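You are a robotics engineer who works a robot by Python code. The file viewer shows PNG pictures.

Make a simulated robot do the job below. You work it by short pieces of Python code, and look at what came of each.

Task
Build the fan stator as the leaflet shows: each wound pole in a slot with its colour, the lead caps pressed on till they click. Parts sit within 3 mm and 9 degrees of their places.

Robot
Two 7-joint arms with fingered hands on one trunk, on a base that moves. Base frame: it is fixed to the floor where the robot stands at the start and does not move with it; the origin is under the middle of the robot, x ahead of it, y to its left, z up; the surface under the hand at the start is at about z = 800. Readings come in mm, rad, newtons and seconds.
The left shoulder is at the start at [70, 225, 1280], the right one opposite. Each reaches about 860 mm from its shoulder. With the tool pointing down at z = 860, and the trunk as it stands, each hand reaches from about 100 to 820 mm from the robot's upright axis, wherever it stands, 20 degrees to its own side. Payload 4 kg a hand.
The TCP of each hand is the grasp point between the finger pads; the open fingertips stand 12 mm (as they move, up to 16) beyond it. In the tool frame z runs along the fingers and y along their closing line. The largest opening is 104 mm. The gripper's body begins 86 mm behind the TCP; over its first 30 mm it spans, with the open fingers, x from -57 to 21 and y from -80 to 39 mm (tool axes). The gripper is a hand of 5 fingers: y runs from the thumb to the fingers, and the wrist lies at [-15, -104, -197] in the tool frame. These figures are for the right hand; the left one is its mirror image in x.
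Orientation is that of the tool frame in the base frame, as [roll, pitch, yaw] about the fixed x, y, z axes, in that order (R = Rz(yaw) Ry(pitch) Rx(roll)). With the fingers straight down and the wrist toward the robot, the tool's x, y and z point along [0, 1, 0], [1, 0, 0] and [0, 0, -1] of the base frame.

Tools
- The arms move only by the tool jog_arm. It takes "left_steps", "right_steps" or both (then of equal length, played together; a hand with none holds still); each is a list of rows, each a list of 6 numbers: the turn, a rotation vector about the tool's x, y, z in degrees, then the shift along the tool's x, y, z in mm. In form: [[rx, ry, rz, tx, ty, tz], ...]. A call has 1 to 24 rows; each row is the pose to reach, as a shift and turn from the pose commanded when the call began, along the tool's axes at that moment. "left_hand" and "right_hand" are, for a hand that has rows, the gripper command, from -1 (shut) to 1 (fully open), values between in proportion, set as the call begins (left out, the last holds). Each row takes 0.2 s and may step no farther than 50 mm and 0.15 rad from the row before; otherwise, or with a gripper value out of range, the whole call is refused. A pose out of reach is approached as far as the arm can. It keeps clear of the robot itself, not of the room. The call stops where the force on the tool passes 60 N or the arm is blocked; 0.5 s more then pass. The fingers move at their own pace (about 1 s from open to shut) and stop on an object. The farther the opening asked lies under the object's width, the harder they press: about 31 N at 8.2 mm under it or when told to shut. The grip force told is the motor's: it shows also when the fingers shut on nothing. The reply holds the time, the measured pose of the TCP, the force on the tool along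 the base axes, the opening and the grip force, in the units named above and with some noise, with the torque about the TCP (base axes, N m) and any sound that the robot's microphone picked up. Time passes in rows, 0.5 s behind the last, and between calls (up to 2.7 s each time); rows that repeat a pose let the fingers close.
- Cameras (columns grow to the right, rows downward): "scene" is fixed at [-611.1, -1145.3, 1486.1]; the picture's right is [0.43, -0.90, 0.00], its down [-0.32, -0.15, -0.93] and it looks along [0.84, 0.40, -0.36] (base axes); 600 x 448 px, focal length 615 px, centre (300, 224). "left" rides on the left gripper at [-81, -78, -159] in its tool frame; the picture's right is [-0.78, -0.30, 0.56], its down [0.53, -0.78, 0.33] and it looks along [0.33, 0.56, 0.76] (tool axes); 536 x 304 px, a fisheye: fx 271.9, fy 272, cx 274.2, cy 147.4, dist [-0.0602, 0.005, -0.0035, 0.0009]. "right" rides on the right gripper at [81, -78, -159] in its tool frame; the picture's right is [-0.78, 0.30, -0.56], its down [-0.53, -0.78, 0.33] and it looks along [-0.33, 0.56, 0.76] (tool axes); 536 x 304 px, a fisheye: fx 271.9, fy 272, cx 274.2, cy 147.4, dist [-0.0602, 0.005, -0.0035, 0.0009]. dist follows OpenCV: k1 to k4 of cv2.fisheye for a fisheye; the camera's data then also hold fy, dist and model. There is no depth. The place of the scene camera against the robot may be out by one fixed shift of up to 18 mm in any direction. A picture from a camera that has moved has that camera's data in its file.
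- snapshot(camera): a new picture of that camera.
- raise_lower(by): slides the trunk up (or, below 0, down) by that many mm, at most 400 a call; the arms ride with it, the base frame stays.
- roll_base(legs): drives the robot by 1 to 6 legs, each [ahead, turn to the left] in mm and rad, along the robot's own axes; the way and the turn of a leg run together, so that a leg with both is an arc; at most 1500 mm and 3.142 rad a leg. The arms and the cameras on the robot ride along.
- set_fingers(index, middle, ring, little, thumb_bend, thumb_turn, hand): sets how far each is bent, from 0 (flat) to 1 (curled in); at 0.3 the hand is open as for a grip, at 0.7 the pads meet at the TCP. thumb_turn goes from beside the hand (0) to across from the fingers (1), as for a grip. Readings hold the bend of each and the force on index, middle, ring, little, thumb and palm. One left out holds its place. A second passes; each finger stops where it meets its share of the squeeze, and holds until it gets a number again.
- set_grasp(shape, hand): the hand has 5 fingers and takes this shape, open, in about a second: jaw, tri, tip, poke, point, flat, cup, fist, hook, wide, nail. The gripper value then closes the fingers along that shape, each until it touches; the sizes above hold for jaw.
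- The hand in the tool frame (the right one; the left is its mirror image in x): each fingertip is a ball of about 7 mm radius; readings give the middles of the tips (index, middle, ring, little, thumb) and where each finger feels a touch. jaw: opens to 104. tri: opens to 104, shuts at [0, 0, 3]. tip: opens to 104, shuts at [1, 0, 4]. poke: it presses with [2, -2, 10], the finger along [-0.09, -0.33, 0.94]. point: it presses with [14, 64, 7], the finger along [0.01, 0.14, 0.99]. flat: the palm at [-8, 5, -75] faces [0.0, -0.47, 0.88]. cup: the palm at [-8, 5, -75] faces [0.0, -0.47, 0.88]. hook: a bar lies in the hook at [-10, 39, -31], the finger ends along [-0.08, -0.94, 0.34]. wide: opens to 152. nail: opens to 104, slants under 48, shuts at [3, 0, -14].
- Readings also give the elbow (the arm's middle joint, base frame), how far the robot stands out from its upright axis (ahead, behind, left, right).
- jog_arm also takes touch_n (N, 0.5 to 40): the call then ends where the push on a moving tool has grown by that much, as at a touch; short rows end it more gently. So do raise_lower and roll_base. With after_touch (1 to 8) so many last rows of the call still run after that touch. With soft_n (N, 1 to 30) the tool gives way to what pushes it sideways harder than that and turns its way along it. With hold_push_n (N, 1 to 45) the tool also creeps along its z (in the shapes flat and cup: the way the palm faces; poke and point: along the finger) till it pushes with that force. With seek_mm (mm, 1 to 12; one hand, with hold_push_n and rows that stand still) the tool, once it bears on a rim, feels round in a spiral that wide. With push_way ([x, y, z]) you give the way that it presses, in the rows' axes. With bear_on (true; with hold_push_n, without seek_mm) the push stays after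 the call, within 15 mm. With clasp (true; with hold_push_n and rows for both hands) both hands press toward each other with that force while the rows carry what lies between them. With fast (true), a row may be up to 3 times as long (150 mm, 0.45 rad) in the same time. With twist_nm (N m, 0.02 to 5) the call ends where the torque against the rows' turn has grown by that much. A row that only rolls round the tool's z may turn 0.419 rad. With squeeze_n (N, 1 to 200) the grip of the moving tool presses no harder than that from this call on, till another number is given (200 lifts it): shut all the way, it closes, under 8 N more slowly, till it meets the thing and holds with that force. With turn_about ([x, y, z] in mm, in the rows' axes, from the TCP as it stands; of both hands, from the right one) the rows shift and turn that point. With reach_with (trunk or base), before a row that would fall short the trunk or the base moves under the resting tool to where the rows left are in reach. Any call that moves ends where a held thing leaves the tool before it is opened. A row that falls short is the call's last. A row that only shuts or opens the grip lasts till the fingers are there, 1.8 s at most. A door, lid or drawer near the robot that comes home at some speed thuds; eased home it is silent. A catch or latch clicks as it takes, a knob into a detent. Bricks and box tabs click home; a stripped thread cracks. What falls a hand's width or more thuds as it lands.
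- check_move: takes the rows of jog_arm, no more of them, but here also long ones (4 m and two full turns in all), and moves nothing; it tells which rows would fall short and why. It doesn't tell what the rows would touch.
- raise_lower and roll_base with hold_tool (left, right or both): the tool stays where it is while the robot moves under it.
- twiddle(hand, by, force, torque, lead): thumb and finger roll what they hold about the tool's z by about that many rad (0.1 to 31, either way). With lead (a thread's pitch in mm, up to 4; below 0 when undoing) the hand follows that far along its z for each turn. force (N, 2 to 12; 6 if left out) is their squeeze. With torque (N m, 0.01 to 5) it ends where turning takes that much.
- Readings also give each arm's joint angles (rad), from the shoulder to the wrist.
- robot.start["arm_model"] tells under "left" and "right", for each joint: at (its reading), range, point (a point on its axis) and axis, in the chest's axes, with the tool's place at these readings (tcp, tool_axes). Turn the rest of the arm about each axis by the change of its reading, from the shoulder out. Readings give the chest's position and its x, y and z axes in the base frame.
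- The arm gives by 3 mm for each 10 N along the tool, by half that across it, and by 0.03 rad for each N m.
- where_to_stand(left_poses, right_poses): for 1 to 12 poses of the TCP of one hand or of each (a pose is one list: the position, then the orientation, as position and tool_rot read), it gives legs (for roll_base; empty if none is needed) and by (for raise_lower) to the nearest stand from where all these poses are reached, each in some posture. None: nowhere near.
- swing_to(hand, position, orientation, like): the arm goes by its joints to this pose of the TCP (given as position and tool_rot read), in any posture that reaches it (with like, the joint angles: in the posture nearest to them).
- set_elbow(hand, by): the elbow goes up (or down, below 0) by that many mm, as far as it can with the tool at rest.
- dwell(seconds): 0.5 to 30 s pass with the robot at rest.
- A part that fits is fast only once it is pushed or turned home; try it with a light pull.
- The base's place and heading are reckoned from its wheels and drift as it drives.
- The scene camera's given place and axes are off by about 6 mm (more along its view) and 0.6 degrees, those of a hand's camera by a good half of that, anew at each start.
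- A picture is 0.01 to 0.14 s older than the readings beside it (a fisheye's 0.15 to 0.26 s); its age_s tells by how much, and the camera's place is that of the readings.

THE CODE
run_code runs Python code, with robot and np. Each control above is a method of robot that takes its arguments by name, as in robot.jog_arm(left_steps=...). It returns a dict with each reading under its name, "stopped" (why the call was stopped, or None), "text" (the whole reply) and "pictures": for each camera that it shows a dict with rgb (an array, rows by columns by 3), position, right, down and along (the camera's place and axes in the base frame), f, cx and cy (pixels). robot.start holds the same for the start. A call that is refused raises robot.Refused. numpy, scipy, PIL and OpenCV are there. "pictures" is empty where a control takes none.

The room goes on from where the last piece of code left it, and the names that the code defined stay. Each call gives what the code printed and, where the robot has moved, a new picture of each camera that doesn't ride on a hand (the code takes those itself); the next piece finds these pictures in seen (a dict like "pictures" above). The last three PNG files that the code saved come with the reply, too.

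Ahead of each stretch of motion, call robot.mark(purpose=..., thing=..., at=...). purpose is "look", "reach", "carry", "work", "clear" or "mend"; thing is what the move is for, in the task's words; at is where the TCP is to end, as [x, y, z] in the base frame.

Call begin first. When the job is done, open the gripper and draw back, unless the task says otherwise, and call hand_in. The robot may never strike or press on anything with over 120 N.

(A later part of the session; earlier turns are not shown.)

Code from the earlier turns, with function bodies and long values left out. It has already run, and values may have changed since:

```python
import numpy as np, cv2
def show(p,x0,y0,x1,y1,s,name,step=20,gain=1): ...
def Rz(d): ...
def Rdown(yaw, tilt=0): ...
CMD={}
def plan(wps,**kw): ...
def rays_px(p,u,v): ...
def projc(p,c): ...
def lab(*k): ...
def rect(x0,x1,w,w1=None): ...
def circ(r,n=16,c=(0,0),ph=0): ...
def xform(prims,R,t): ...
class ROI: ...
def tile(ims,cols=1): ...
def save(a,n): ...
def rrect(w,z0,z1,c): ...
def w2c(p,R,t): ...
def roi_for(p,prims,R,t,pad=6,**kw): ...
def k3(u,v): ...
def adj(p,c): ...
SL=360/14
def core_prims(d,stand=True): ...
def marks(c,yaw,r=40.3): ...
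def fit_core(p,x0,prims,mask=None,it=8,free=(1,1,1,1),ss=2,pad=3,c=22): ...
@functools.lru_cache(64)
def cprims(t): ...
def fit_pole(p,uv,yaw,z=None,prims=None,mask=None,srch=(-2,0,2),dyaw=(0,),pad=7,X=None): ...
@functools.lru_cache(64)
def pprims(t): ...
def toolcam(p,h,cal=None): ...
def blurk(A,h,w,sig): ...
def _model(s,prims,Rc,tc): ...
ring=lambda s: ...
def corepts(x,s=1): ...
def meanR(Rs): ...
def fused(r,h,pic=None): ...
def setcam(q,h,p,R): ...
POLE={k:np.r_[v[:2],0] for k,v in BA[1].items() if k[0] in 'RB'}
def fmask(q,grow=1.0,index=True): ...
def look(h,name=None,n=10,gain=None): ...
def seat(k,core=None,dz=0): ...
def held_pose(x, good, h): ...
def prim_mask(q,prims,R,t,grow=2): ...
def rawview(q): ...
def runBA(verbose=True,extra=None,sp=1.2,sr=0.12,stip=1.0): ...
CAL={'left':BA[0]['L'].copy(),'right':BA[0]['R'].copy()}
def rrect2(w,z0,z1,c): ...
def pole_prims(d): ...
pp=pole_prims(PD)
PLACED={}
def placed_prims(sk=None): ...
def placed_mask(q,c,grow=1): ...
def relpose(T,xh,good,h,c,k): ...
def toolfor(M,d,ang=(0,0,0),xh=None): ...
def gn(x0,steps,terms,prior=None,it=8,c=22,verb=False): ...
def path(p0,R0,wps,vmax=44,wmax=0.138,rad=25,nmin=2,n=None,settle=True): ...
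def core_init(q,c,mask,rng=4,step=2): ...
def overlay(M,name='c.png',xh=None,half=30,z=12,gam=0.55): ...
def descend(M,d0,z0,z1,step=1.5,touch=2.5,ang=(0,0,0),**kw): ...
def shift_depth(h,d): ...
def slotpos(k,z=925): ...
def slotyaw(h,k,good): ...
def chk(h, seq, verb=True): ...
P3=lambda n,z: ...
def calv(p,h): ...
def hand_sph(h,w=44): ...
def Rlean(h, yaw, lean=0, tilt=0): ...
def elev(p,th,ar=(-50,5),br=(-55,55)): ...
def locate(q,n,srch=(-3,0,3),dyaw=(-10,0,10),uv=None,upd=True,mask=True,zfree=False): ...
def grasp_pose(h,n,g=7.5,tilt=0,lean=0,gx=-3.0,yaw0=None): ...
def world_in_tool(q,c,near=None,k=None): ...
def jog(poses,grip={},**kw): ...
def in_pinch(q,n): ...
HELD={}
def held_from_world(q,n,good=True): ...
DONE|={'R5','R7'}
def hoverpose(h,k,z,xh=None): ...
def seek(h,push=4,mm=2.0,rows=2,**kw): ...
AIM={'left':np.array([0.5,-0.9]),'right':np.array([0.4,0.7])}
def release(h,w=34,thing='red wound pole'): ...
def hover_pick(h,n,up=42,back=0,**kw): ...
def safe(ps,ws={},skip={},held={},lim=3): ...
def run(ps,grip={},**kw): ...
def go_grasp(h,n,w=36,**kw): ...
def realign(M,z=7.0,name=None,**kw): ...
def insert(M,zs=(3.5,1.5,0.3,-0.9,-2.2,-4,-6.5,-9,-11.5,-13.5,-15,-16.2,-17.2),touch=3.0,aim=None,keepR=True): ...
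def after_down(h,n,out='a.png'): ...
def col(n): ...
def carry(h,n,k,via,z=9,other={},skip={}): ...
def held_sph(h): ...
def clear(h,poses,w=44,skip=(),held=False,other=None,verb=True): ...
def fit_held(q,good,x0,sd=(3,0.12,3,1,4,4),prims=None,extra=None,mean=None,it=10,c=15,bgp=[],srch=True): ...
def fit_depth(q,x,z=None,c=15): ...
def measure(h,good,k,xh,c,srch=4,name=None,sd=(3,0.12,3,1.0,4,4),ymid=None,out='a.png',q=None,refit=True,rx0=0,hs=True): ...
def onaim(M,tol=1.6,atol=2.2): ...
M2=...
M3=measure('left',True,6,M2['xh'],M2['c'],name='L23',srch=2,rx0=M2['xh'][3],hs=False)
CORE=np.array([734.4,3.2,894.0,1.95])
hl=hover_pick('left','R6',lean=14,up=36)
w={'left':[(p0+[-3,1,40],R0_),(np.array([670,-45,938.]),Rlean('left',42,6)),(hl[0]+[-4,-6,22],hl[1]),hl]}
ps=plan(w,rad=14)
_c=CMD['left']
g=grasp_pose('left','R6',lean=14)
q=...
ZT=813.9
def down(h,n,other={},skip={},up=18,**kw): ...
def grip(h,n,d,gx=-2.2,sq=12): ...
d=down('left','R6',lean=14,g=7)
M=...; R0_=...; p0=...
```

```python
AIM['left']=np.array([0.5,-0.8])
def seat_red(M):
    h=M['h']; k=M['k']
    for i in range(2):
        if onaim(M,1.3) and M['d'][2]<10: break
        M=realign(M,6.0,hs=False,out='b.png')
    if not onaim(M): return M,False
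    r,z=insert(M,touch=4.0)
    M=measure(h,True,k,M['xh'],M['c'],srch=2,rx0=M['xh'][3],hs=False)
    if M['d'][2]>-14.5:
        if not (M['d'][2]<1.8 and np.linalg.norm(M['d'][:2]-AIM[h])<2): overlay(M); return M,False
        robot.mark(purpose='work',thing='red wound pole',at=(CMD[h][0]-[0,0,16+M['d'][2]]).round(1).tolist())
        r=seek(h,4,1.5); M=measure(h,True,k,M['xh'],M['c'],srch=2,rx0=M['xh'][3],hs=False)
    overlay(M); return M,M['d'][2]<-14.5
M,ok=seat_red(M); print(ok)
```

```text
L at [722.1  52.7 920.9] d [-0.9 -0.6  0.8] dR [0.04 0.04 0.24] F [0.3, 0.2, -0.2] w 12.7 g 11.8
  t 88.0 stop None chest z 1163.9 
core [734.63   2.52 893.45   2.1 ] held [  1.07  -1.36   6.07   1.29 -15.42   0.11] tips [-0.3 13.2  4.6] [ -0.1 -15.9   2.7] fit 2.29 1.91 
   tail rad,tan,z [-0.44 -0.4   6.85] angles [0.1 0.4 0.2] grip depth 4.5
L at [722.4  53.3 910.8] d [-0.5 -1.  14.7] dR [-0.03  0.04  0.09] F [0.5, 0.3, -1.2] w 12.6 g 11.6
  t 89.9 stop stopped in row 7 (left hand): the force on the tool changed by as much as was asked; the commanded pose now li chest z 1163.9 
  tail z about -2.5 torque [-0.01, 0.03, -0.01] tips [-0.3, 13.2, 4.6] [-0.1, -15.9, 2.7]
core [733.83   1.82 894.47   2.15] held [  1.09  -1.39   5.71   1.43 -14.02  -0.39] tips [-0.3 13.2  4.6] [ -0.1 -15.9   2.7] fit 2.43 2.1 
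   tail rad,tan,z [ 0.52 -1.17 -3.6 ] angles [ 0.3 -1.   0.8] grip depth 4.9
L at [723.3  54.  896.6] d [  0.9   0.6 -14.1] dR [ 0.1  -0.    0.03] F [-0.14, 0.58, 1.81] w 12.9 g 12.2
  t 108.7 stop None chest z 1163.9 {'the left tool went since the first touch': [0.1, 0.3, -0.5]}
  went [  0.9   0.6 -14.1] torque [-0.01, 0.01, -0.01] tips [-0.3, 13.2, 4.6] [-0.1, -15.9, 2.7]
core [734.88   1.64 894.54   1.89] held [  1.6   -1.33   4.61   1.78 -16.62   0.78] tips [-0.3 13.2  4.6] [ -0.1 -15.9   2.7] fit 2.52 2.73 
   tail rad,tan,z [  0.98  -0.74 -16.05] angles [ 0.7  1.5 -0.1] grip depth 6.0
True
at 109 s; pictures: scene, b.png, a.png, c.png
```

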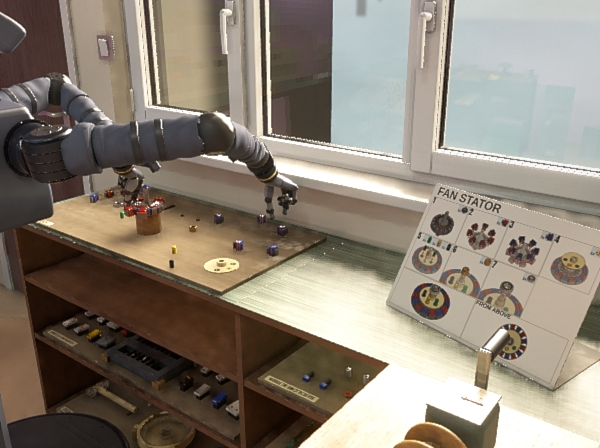

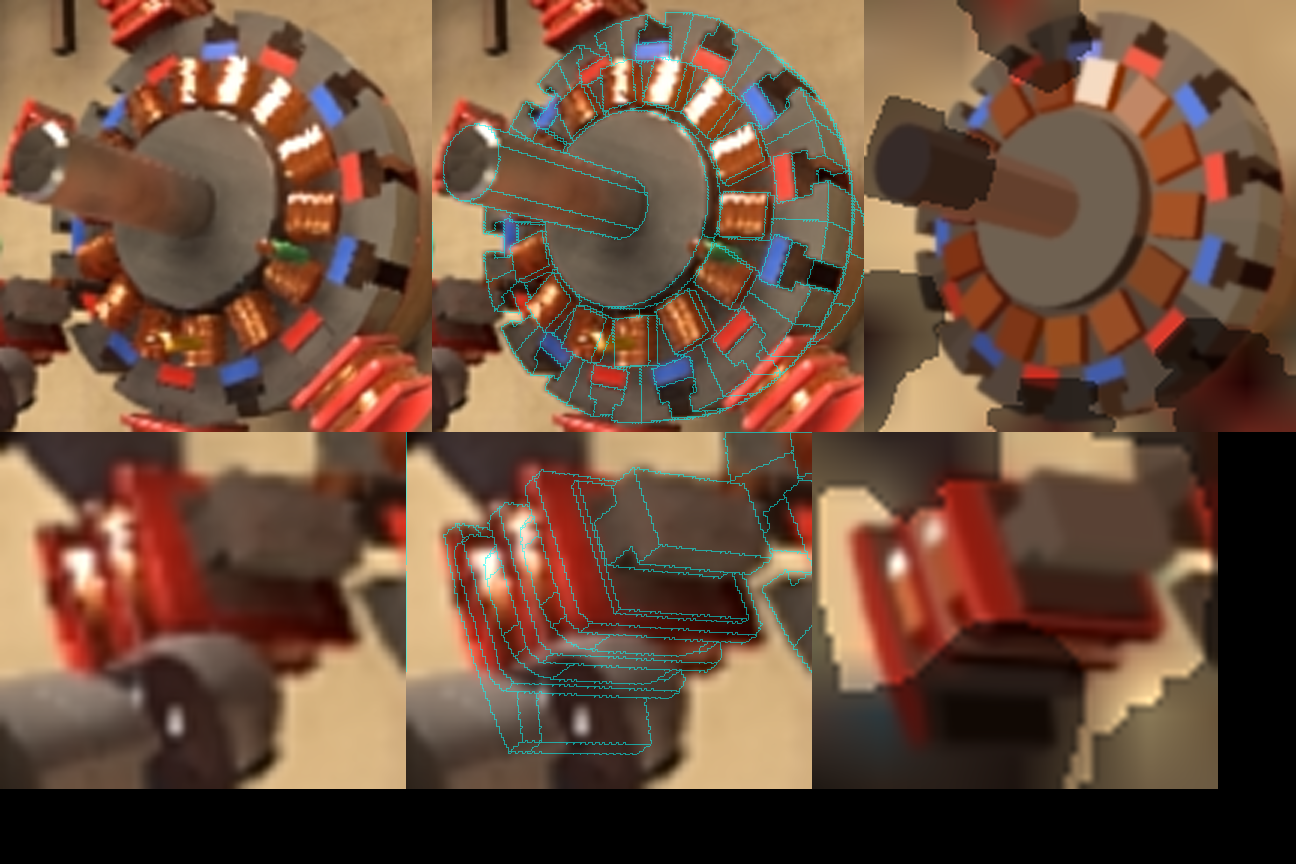

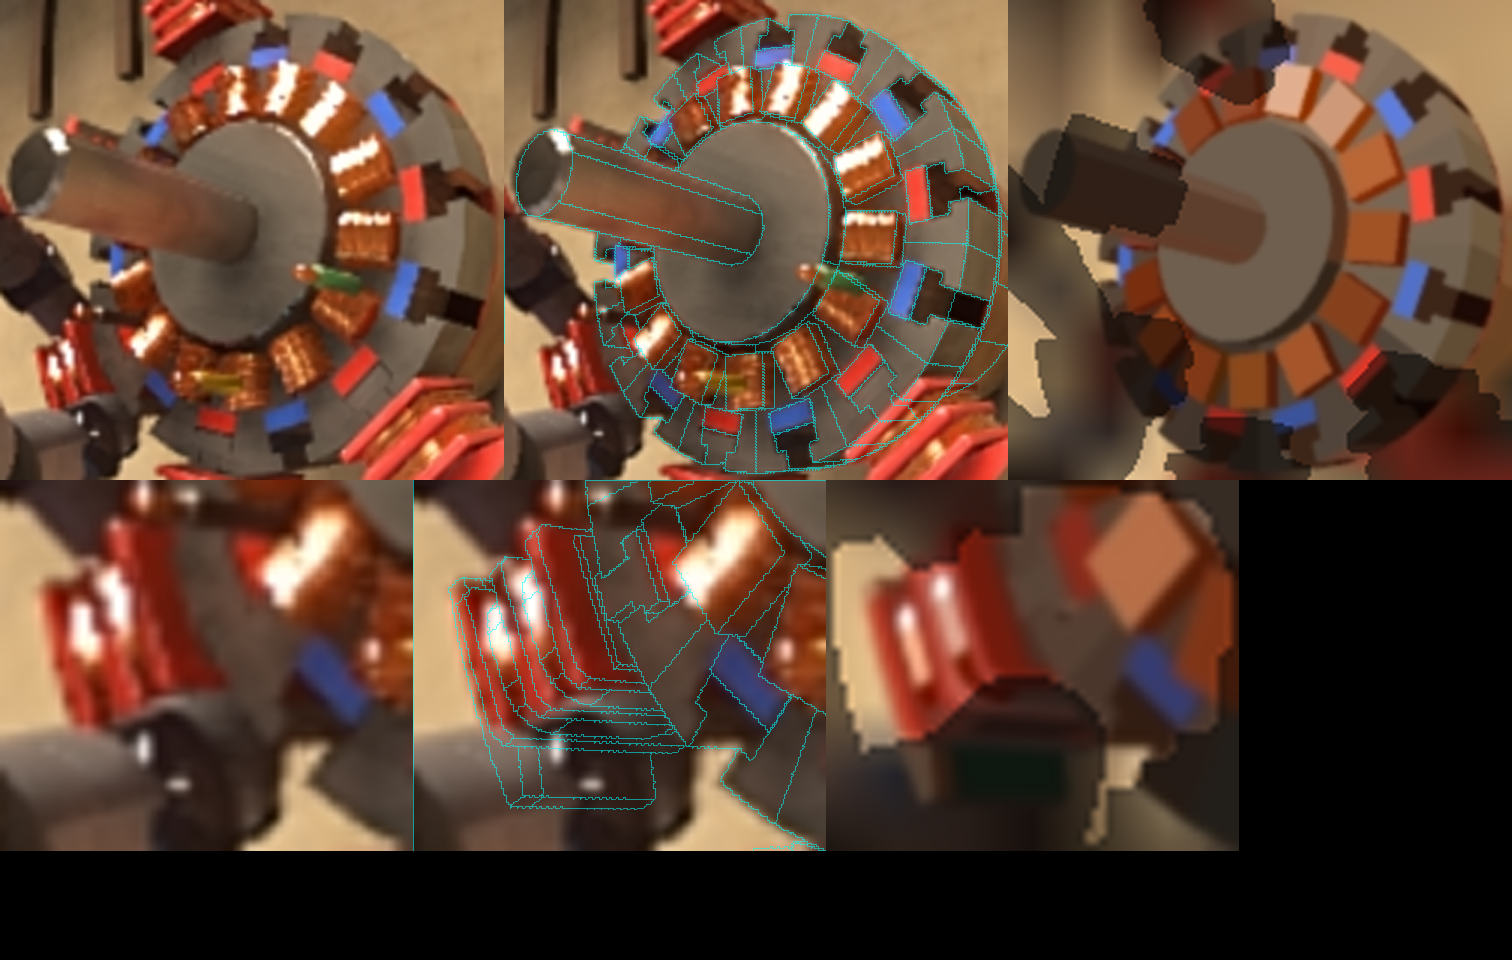

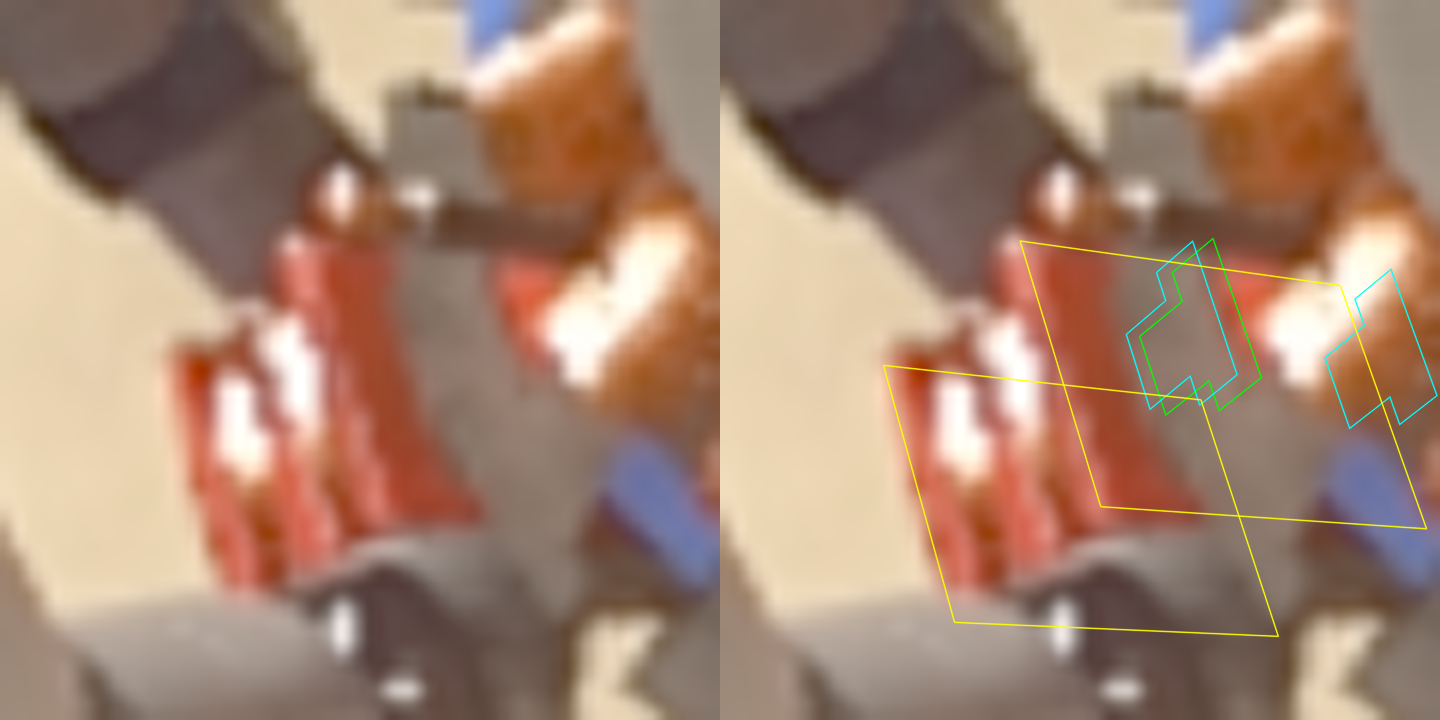

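```python
PLACED[4]=0.
def to_pick(h,n,via,kfrom,other={},skip={},rel=38,**kw):
    hl=hover_pick(h,n,gx=-2.2,**kw); p0,R0_=CMD[h]; out=Rz(CORE[3]+kfrom*SL)@[1,0,0]
    ps=plan({h:[(p0+3*out+[0,0,36],R0_)]+via+[hl],**other},rad=14)
    if not safe(ps,skip={h:(kfrom,),**skip}): return None
    if rel: release(h,rel,'red wound pole' if kfrom%2==0 else 'blue wound pole')
    robot.mark(purpose='reach',thing=col(n),at=hl[0].round(1).tolist())
    r=run(ps); q=look(h,h[0].upper()+'p'+n); roi=locate(q,n); save(roi.view(6),'a.png'); return q
q=to_pick('left','R4',[(np.array([800,150,930.]),Rlean('left',5,7))],4,up=40)
show(q,0,0,536,304,3,'b.png')
for n in ('R3','B2'): locate(q,n,upd=False)
```

```text
11 rows; every row is in reach
left clearance {'core': (6.9, 0, 15), 'k2': (8.5, 0, 0), 'k6': (9.3, 0, 16)}
L at [723.4  53.6 895.9] d [-0.  -0.5 -0.6] dR [-0.04 -0.01 -0.02] F [-0.33, 0.11, 0.39] w 36.5 g 0.0
  t 110.4 stop None chest z 1163.1 
L at [967.4 290.4 874.7] d [ 1.3 -2.4 -1.4] dR [-0.22 -0.12 -0.3 ] F [0.2, -0.1, 0.8] w 36.5 g 0.0
  t 112.9 stop None chest z 1165.8 
R4 [967.4 295.5  76.4] moved [2.5 1.1 2.4] fit 0.24 
R3 [931.7 339.8 -10.8] moved [ 3.6  3.3 -1.3] fit 0.65 
B2 [1036.4  264.1  187.2] moved [3.6 2.  1.2] fit 0.45
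at 113 s; pictures: scene, a.png, b.png
```

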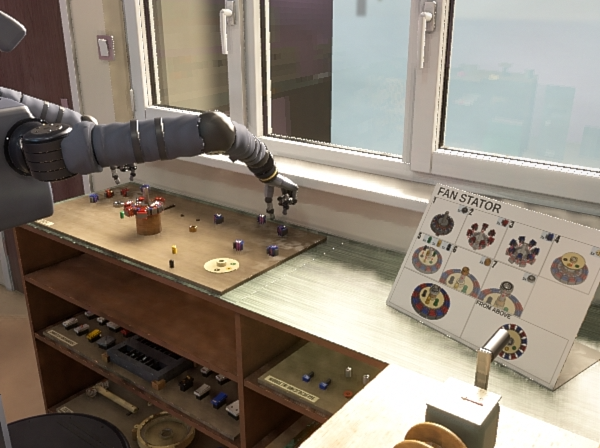

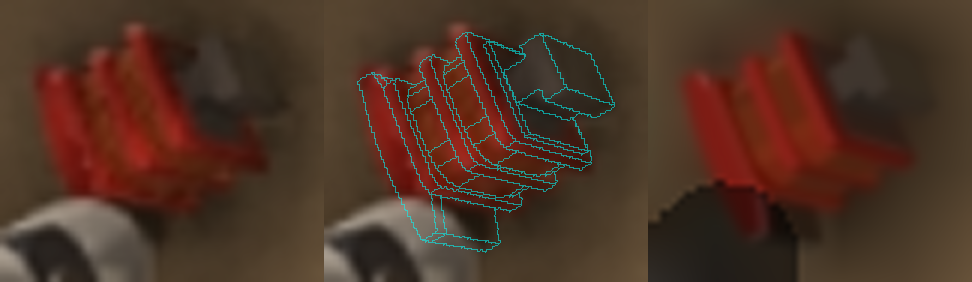

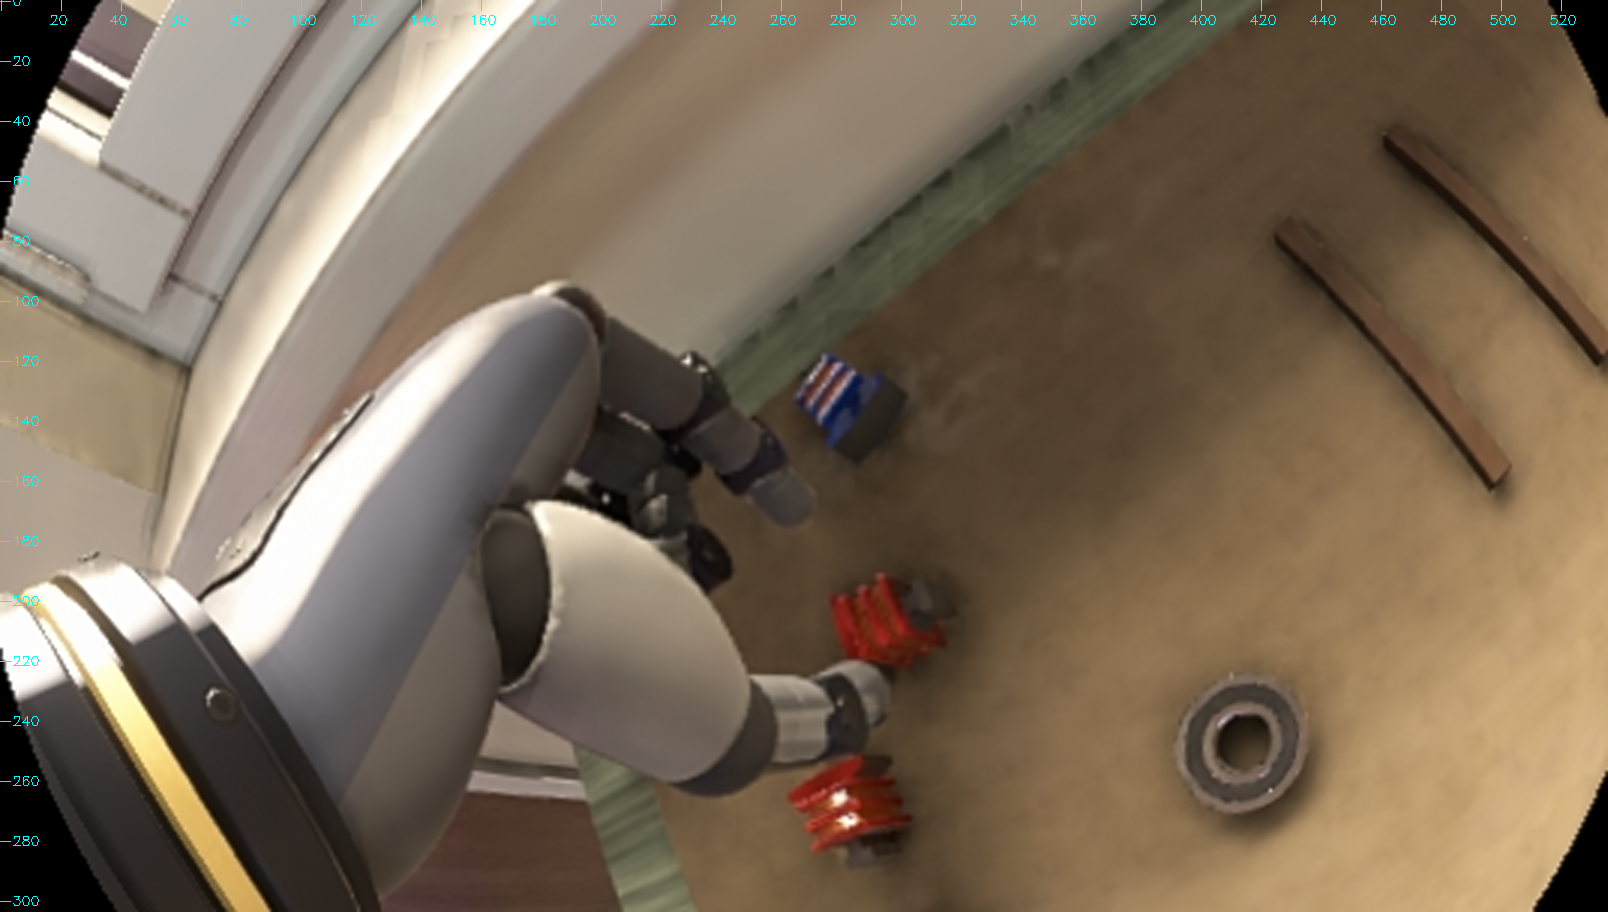

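```python
POLE['R3']=np.array([931.,338.5,-10.5]); POLE['B2']=np.array([1035.5,263.5,187.])
def seat_red(M):
    h=M['h']; k=M['k']
    for i in range(2):
        if onaim(M,1.3,1.6) and M['d'][2]<11: break
        M=realign(M,6.0,hs=False,out='b.png')
    if not onaim(M): return M,False
    r,z=insert(M,touch=5.0)
    M=measure(h,True,k,M['xh'],M['c'],srch=2,rx0=M['xh'][3],hs=False)
    if -14.5<M['d'][2]<-1.2:
        r,z=insert(M,zs=[M['d'][2]-1]+[z for z in (-4,-6.5,-9,-11.5,-13.5,-15,-16.2,-17.2) if z<M['d'][2]-2],touch=5.0,aim=M['d'][:2]*.5+AIM[h]*.5)
        M=measure(h,True,k,M['xh'],M['c'],srch=2,rx0=M['xh'][3],hs=False)
    if M['d'][2]>-14.5:
        if not (-3<M['d'][2]<1.8 and np.linalg.norm(M['d'][:2]-AIM[h])<2): overlay(M); return M,False
        robot.mark(purpose='work',thing='red wound pole',at=(CMD[h][0]-[0,0,16+M['d'][2]]).round(1).tolist())
        r=seek(h,4,1.5); M=measure(h,True,k,M['xh'],M['c'],srch=2,rx0=M['xh'][3],hs=False)
    overlay(M); return M,M['d'][2]<-14.5
d=down('left','R4',g=7.5)
if d is not None and grip('left','R4',d):
    p0,R0_=CMD['left']
    M=carry('left','R4',12,[(p0+[-4,-4,45],Rdown(-17)),(np.array([880,110,930.]),Rdown(-70)),(np.array([835,-30,942.]),Rdown(-120))],z=10)
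```

```text
5 rows; every row is in reach
left clearance {'table': (11.7, 4, 0), 'R3': (13.0, 4, 16)}
L at [968.8 293.1 835.1] d [ 0.2 -0.8 -1. ] dR [-0.08  0.1  -0.24] F [0.1, 0.2, -0.4] w 36.5 g 0.0
  t 114.1 stop None chest z 1165.7 
R4 [964.5 293.3  75.3] moved [-2.9 -2.2 -1.2] fit 0.33 
  pinch at pole x 0.5 y -2.3, 7.9 under its top; yaw off 1.0
L at [966.9 291.2 834.7] d [ 1.1 -0.5 -1. ] dR [ 0.03  0.   -0.02] F [0.7, -0.5, 1.6] w 13.6 g 1.7
  t 115.0 stop None chest z 1165.7 
L at [966.7 291.4 834.6] d [ 1.  -0.3 -1.1] dR [ 0.03  0.03 -0.02] F [0.03, -0.2, 0.8] w 11.6 g 11.8
  t 115.7 stop None chest z 1165.7 
  tips [-0.5, 13.6, 3.7] [0.6, -14.7, 2.6] held [ 1.3 -1.6  2.8 -0.   0.1  1. ]
19 rows; every row is in reach
left clearance {'core': (4.4, 18, 27)}
L at [768.2 -40.8 919.3] d [ 0.1 -2.1 -1.8] dR [0.38 0.07 0.18] F [0.2, -0.1, 0.4] w 11.4 g 11.7
  t 120.0 stop None chest z 1169.2 
core [735.36   4.65 895.56   1.66] held [ 1.86 -0.62  4.08  1.21 -0.93  2.38] tips [-0.3 13.5  4.7] [  0.6 -14.7   2.6] fit 2.3 0.95 
   tail rad,tan,z [ 1.23 -2.01  6.69] angles [ 1.4  1.2 -1. ] grip depth 6.5
at 120 s; pictures: scene, b.png, a.png
```

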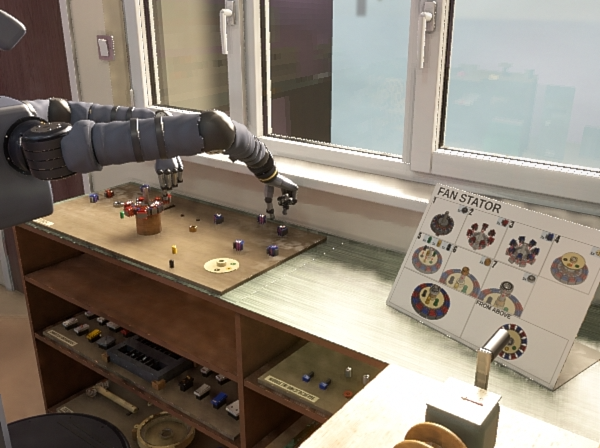

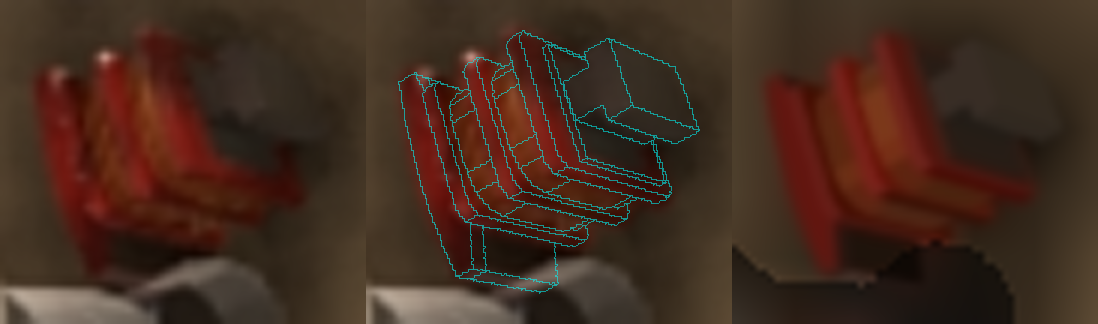

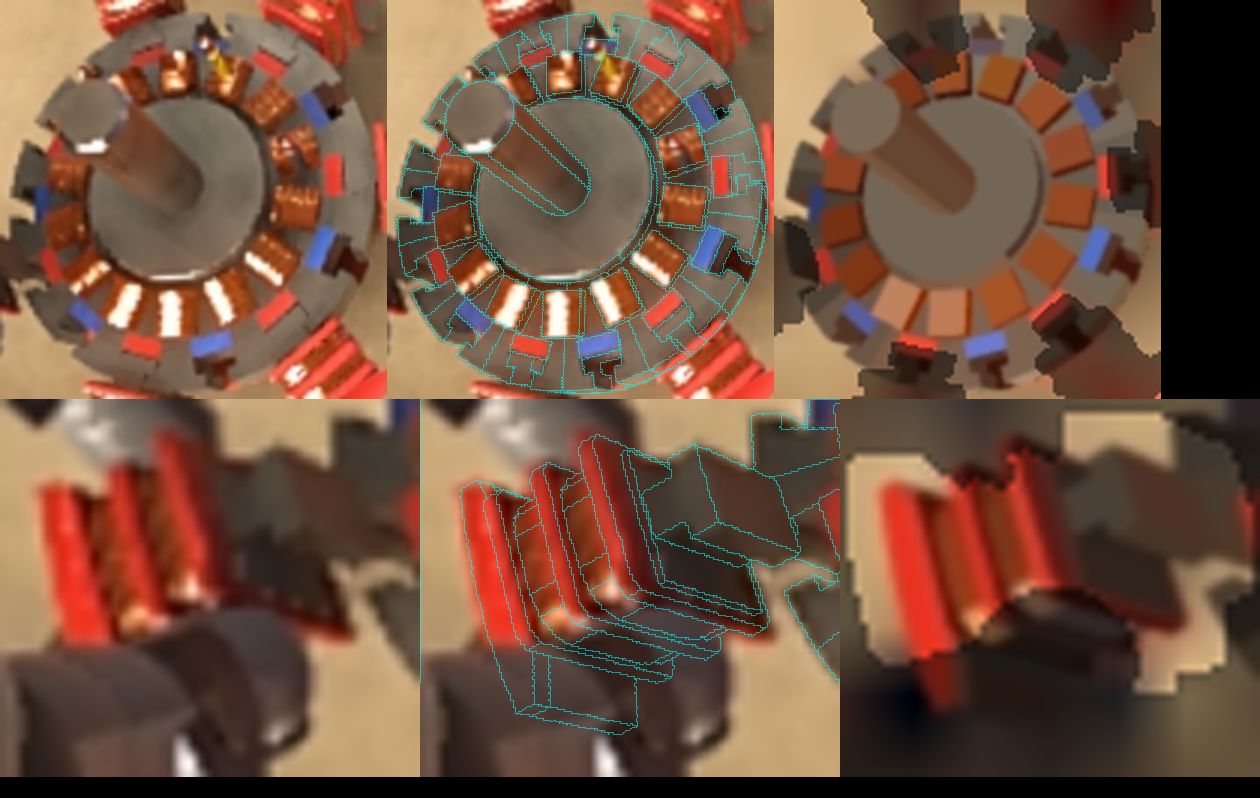

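```python
M,ok=seat_red(M); print(ok)
```

```text
L at [771.  -37.1 919.6] d [ 2.   0.1 -0.3] dR [-0.05 -0.11 -0.04] F [0.0, 0.3, -0.9] w 11.4 g 12.0
  t 120.8 stop None chest z 1169.2 
core [735.1    5.51 894.66   1.71] held [ 1.78 -0.64  3.94  1.67 -0.77  2.23] tips [-0.3 13.5  4.7] [  0.6 -14.7   2.6] fit 2.18 0.98 
   tail rad,tan,z [ 1.52 -0.5   6.77] angles [ 0.5 -0.2  0.1] grip depth 6.7
L at [769.7 -37.9 896. ] d [ 1.1 -1.5  0.2] dR [-0.03 -0.02 -0.09] F [-0.8, -0.5, -0.8] w 11.5 g 11.8
  t 123.9 stop None chest z 1169.2 
  tail z about -17.2 torque [-0.01, 0.03, 0.03] tips [-0.3, 13.5, 4.7] [0.6, -14.7, 2.6]
core [735.19   5.42 894.36   1.73] held [ 1.77 -0.59  3.47  1.91 -1.48  2.05] tips [-0.3 13.5  4.7] [  0.6 -14.7   2.6] fit 2.47 1.21 
   tail rad,tan,z [  0.7   -0.74 -16.22] angles [0.7 0.5 0.2] grip depth 7.1
True
at 124 s; pictures: scene, b.png, a.png, c.png
```

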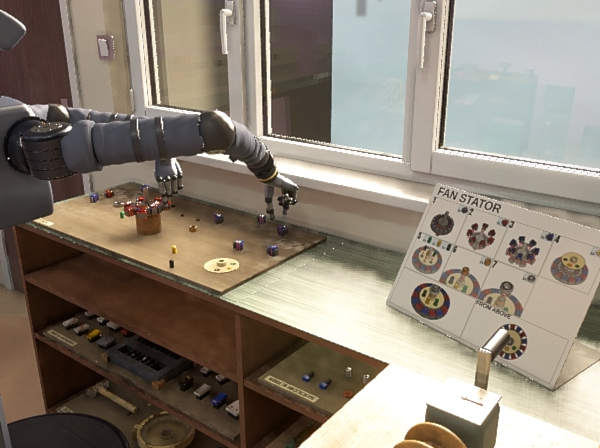

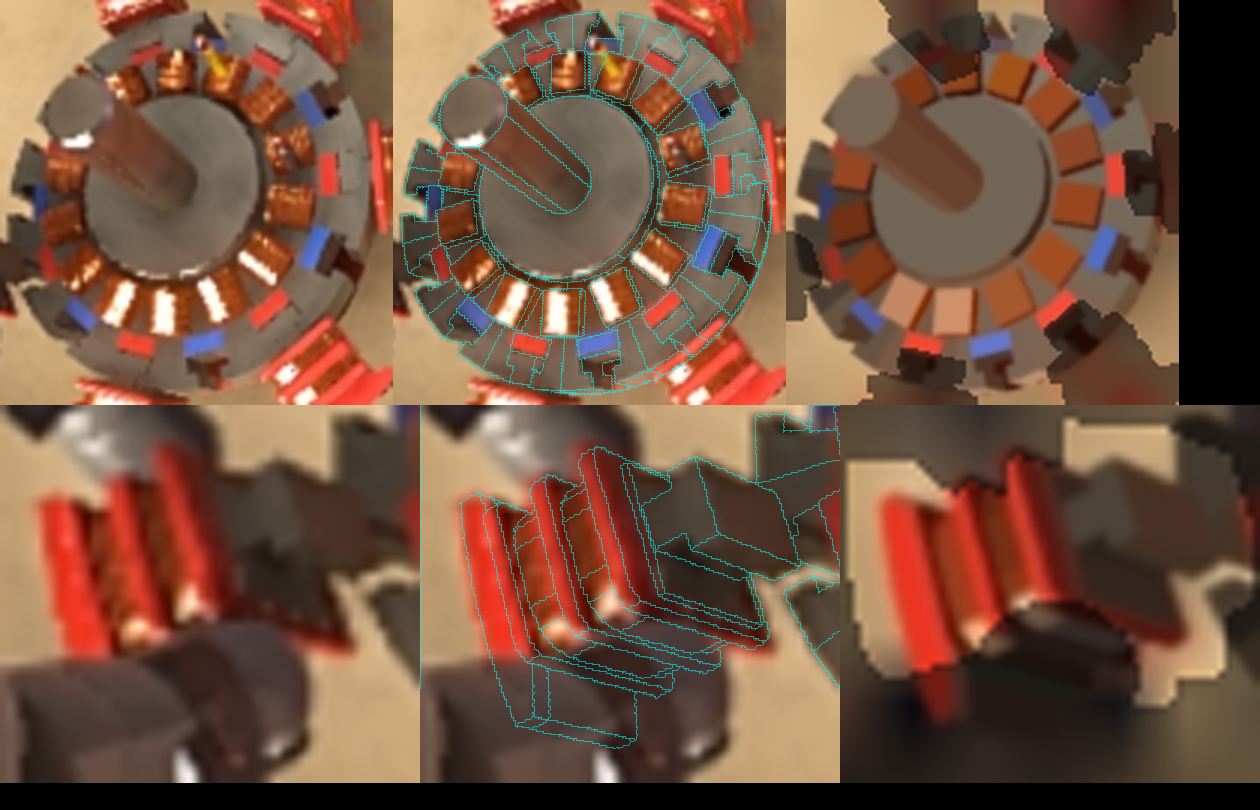

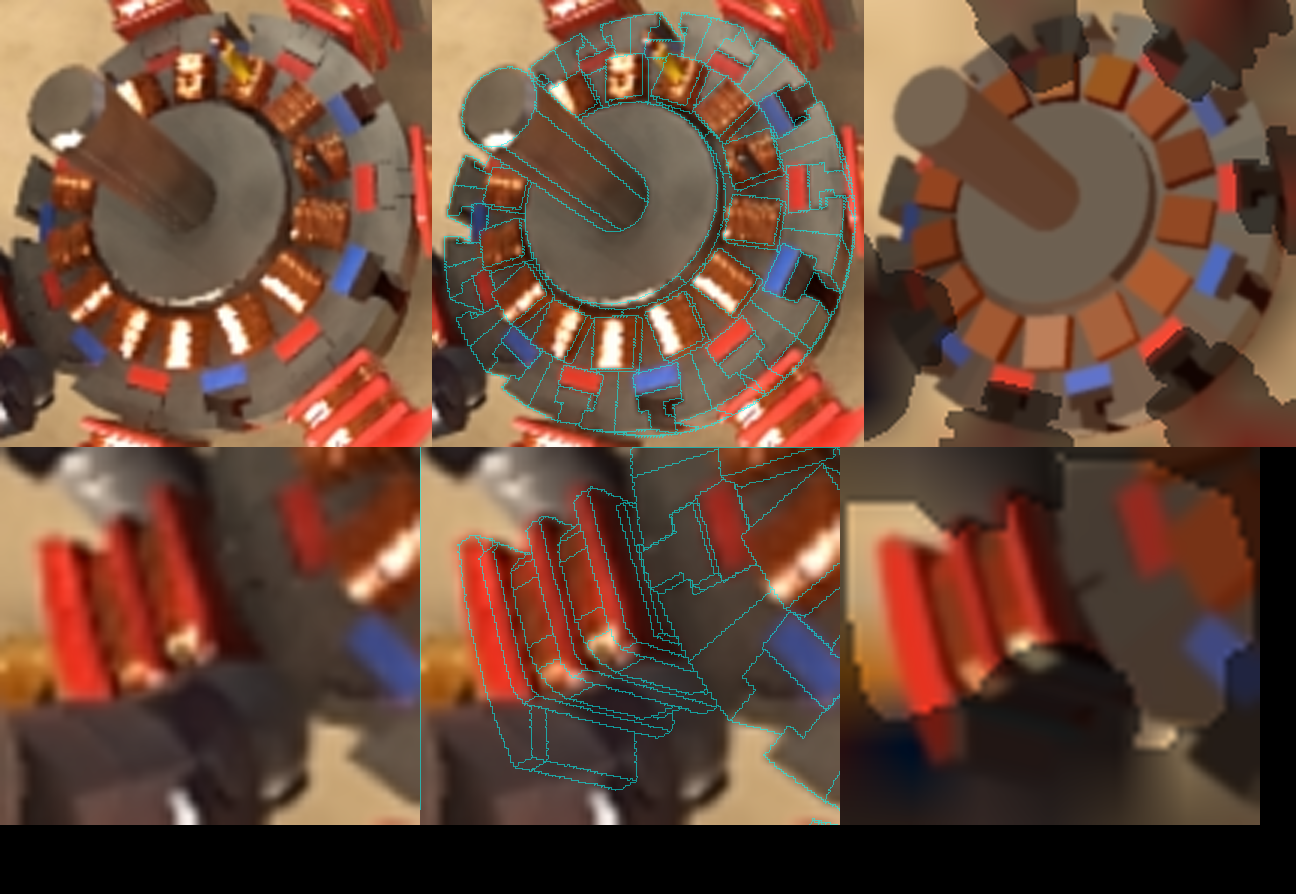

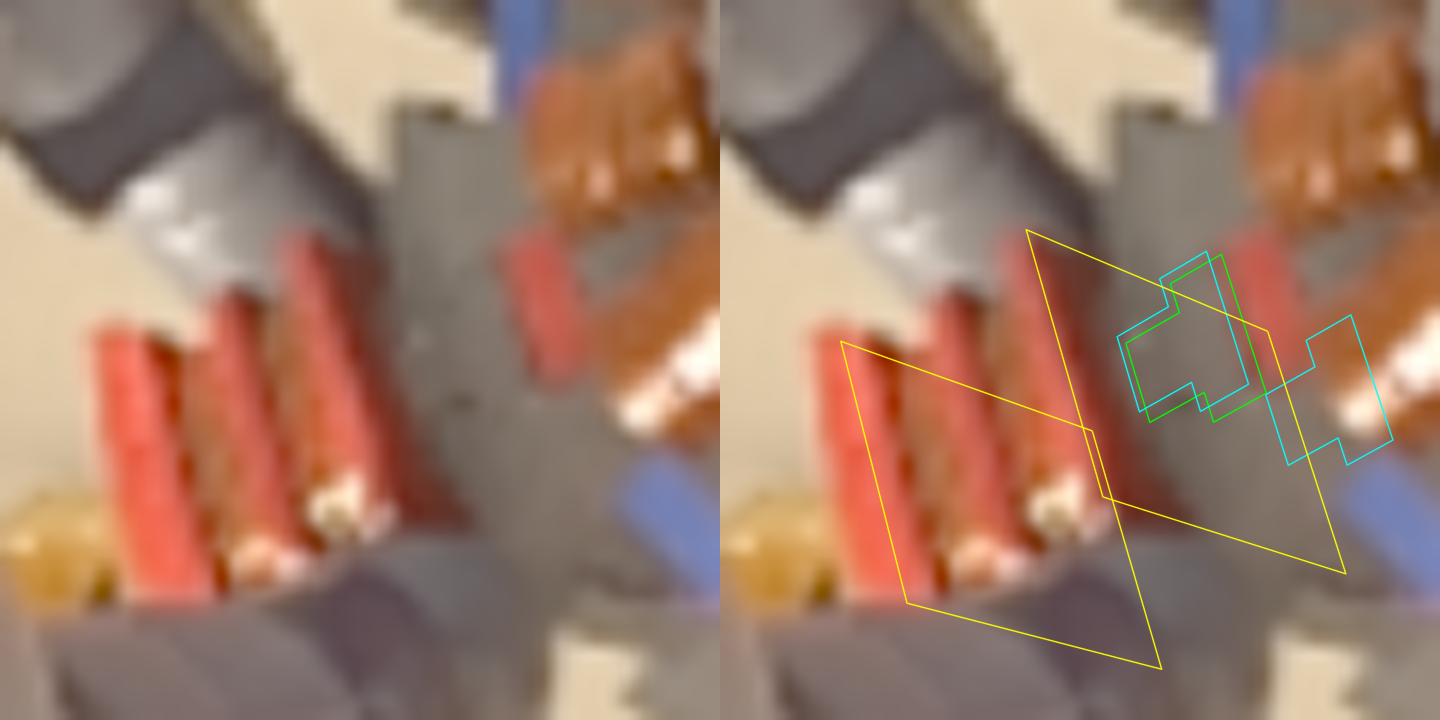

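```python
PLACED[12]=0.; AIM['left']=np.array([0.55,-0.75])
q=to_pick('left','R3',[(np.array([835,-20,932.]),Rdown(-133)),(np.array([890,170,915.]),Rdown(-115))],12,up=36,g=7.5)
d=down('left','R3',g=7.5) if q is not None else None
if d is not None and grip('left','R3',d):
    p0,R0_=CMD['left']
    M=carry('left','R3',10,[(p0+[-3,-6,45],Rdown(-103)),(np.array([850,20,935.]),Rdown(-150)),(np.array([780,-75,948.]),Rdown(-178))],z=10)
```

```text
13 rows; every row is in reach
left clearance {'core': (7.1, 0, 15), 'k0': (8.6, 0, 15)}
L at [770.3 -37.3 895.4] d [ 1.3 -0.6 -0.4] dR [ 0.01 -0.09  0.03] F [-0.16, -0.25, -0.13] w 37.6 g 0.1
  t 125.4 stop None chest z 1169.2 
L at [928.6 335.9 871.9] d [-0.8 -1.3 -0.3] dR [-0.38  0.16  0.12] F [0.2, -0.5, -1.0] w 37.6 g 0.1
  t 128.3 stop None chest z 1169.7 
R3 [933.2 340.7 -12.2] moved [ 2.2  2.2 -1.7] fit 0.66 
5 rows; every row is in reach
left clearance {'table': (11.7, 4, 0)}
L at [932.7 340.5 835.9] d [ 1.1  1.1 -0.2] dR [0.27 0.1  0.08] F [0.3, 0.4, 0.6] w 37.6 g 0.1
  t 129.5 stop None chest z 1169.7 
R3 [930.2 342.7 -11.5] moved [-3.   2.   0.7] fit 0.75 
  pinch at pole x 1.2 y -0.9, 7.7 under its top; yaw off -0.6
at 130 s; pictures: scene, a.png, b.png
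```

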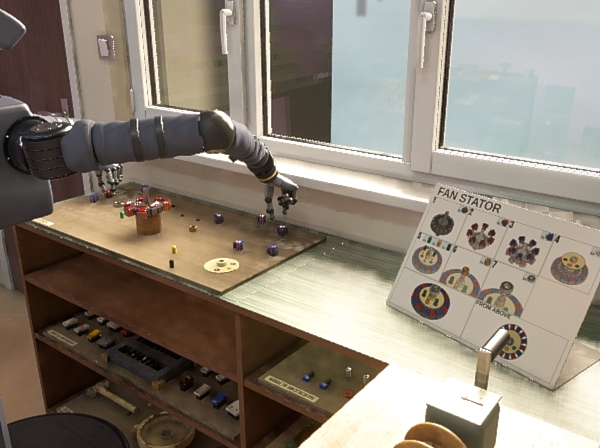

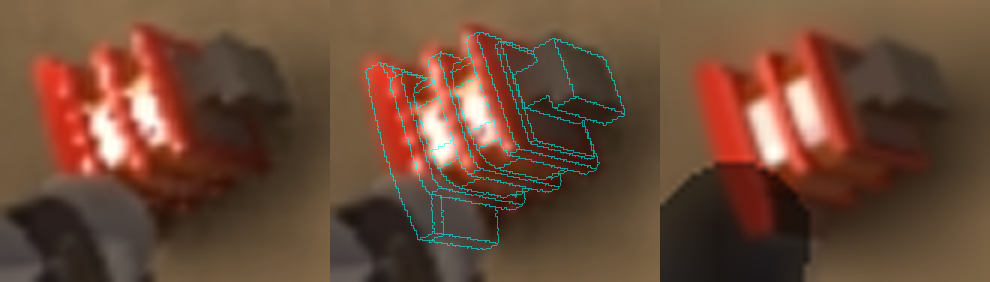

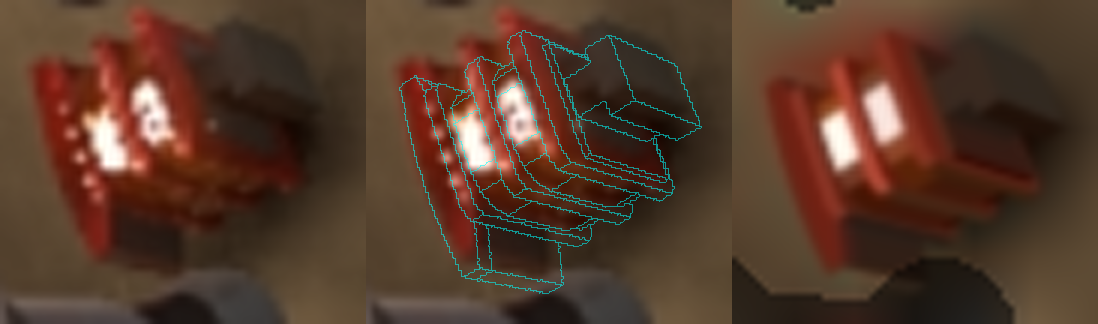

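```python
def deglint(q):
    a=np.clip(q['rgb'],0,255); g=cv2.dilate((a.min(2)>175).astype(np.uint8),np.ones((3,3),np.uint8)); d=dict(q); d['rgb']=(330*(a/255)**0.6).astype(np.float32); return d,1-g
def locate(q,n,srch=(-4,-2,0,2,4),dyaw=(0,),uv=None,upd=True,zfree=False):
    q2,g=deglint(q); m=fmask(q)*g
    x,f,roi=fit_pole(q2,uv,POLE[n][2],X=None if uv is not None else POLE[n][:2],srch=srch,dyaw=dyaw,mask=m,pad=9)
    roi=roi_for(q2,pp,Rz(x[2]),[x[0],x[1],ZT],pad=6,mask=m,ss=4)
    x,f,C=gn(x,[.25,.25,1],[(roi,lambda x:(pp,*w2c(q,Rz(x[2]),[x[0],x[1],ZT])),range(3))],c=15)
    print(n,x.round(1),'moved',(x-POLE[n]).round(1),'fit',round(f/roi.m.sum(),2))
    if upd: POLE[n]=x
    return roi
def after_down(h,n,out='a.png'):
    q=look(h,h[0].upper()+'g'+n); roi=locate(q,n); d=in_pinch(q,n); HELD[h]=held_from_world(q,n); save(roi.view(6),out); return d,roi
d,roi=after_down('left','R3','b.png')
if abs(d[0]+2.2)<3.5 and abs(d[1])<3.5 and grip('left','R3',d):
    p0,R0_=CMD['left']
    M=carry('left','R3',10,[(p0+[-3,-6,45],Rdown(-103)),(np.array([850,20,935.]),Rdown(-150)),(np.array([780,-75,948.]),Rdown(-178))],z=10)
```

```text
R3 [929.5 340.6 -12. ] moved [-0.7 -2.1 -0.5] fit 0.73
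  pinch at pole x 1.5 y 1.3, 7.7 under its top; yaw off -0.2
at 130 s; pictures: b.png
```

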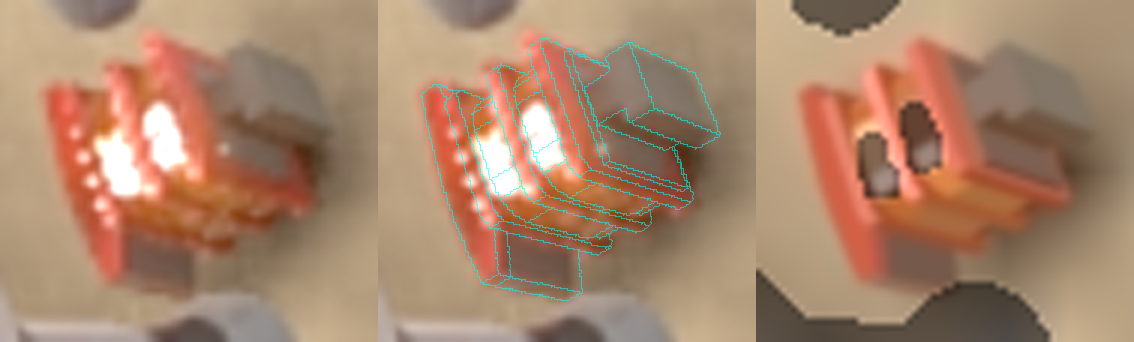

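```python
def fit_held(q,good,x0,sd=(3,0.12,3,1,4,4),prims=None,extra=None,mean=None,it=10,c=15,bgp=[],srch=True):
    h=q['h']; t=toolcam(q,h,CAL[h]); prims=prims or pp; m=fmask(q,0.6,index=False); mi=fmask(q,0.6); I3=w2c(t,np.eye(3),np.zeros(3))
    mean=np.array(x0 if mean is None else mean,float); x0=np.array(x0,float); x0[1]=mean[1]
    g=np.maximum(deglint(q)[1],prim_mask(t,prims[3:5],*held_pose(x0,good,h),grow=2)); m=m*g; mi=mi*g
    if srch:
        roi=roi_for(t,prims,*held_pose(x0,good,h),pad=8,mask=mi,ss=2); best=None
        for dx in np.arange(-3.6,3.7,1.2):
            for dz in np.arange(-4.5,4.6,1.5):
                x=x0+[dx,0,dz,0,0,0]; roi.W=roi.m.copy(); roi.model(xform(prims,*held_pose(x,good,h))+bgp,*I3); f=roi.reweight(25)
                if best is None or f<best[0]: best=(f,x)
        x0=best[1]; mean[[0,2]]=x0[[0,2]]
    R,tt=held_pose(x0,good,h); roi=roi_for(t,prims,R,tt,pad=5,mask=m,ss=4)
    roi.model(prims,*w2c(t,R,tt)); cov=roi.cov.reshape(roi.h,roi.w); x0_,y0_,x1_,y1_=roi.box
    keep=(mi[y0_:y1_,x0_:x1_]>0)|(cv2.erode((cov>.5).astype(np.uint8),np.ones((2,2),np.uint8))>0)
    keep&=cv2.dilate((cov>.5).astype(np.uint8),np.ones((11,11),np.uint8))>0
    roi.m=roi.m*keep.ravel()
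    x,f,C=gn(x0,[.25,.25,.3,1,1,1],[(roi,lambda x:(xform(prims,*held_pose(x,good,h))+bgp,*I3),range(6))],prior=lambda x:4*(x-mean)/np.array(sd),it=it,c=c)
    return x,f,roi,C
def grip(h,n,d,gx=-2.2,sq=12):
    p,R=CMD[h]; sh=Rz(POLE[n][2])@np.array([gx-d[0],-d[1] if abs(d[1])>2 else 0,0]); assert np.linalg.norm(sh)<6
    if np.linalg.norm(sh)<1.6: sh*=0
    robot.mark(purpose='reach',thing=col(n),at=(p+sh).round(1).tolist())
    r=jog({h:[(p+sh,R)]*(2 if sh.any() else 1)},grip={h:-1},squeeze_n=sq); HELD[h]=HELD[h].copy(); HELD[h][:3]-=R.T@sh; HELD[h][2]+=1.5
    if r[h+'_grip_force']<0.6*sq: r=jog({h:[CMD[h]]},grip={h:-1})
    print('  tips',r[h+'_fingertips'][0],r[h+'_fingertips'][4],'held',HELD[h].round(1)); DONE.add(n); return 9<r[h+'_width']<19
if grip('left','R3',d):
    p0,R0_=CMD['left']
    M=carry('left','R3',10,[(p0+[-3,-6,45],Rdown(-103)),(np.array([850,20,935.]),Rdown(-150)),(np.array([780,-75,948.]),Rdown(-178))],z=10)
```

```text
L at [927.6 340.1 835.6] d [-0.6 -0.5 -0.4] dR [ 0.13 -0.    0.02] F [0.8, -0.2, -0.1] w 24.4 g 0.0
  t 130.4 stop None chest z 1169.7 
L at [927.6 340.1 835.5] d [-0.6 -0.5 -0.5] dR [ 0.13  0.04 -0.01] F [-0.13, -0.04, 0.21] w 17.8 g 12.5
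  t 131.1 stop None chest z 1169.6 
  tips [-1.4, 13.9, 4.6] [0.5, -15.2, 2.4] held [ 1.3 -0.3  4.6 -0.2  0.1 -0.2]
17 rows; every row is in reach
left clearance {'core': (4.4, 16, 27), 'lead': (14.1, 16, 25)}
L at [724.2 -52.  923.9] d [ 0.3 -2.4  1. ] dR [-0.02 -0.32  0.16] F [0.5, -0.2, -1.3] w 15.2 g 12.0
  t 135.0 stop None chest z 1166.3 
core [735.68   4.02 893.73   1.79] held [ 5.02  0.34  6.15  0.99 -2.14 -1.46] tips [-0.2 14.8  4.9] [ -1.7 -14.    2.4] fit 1.98 1.02 
   tail rad,tan,z [ 4.65 -1.37  9.39] angles [1.4 2.3 1.5] grip depth 4.4
at 135 s; pictures: scene, a.png
```

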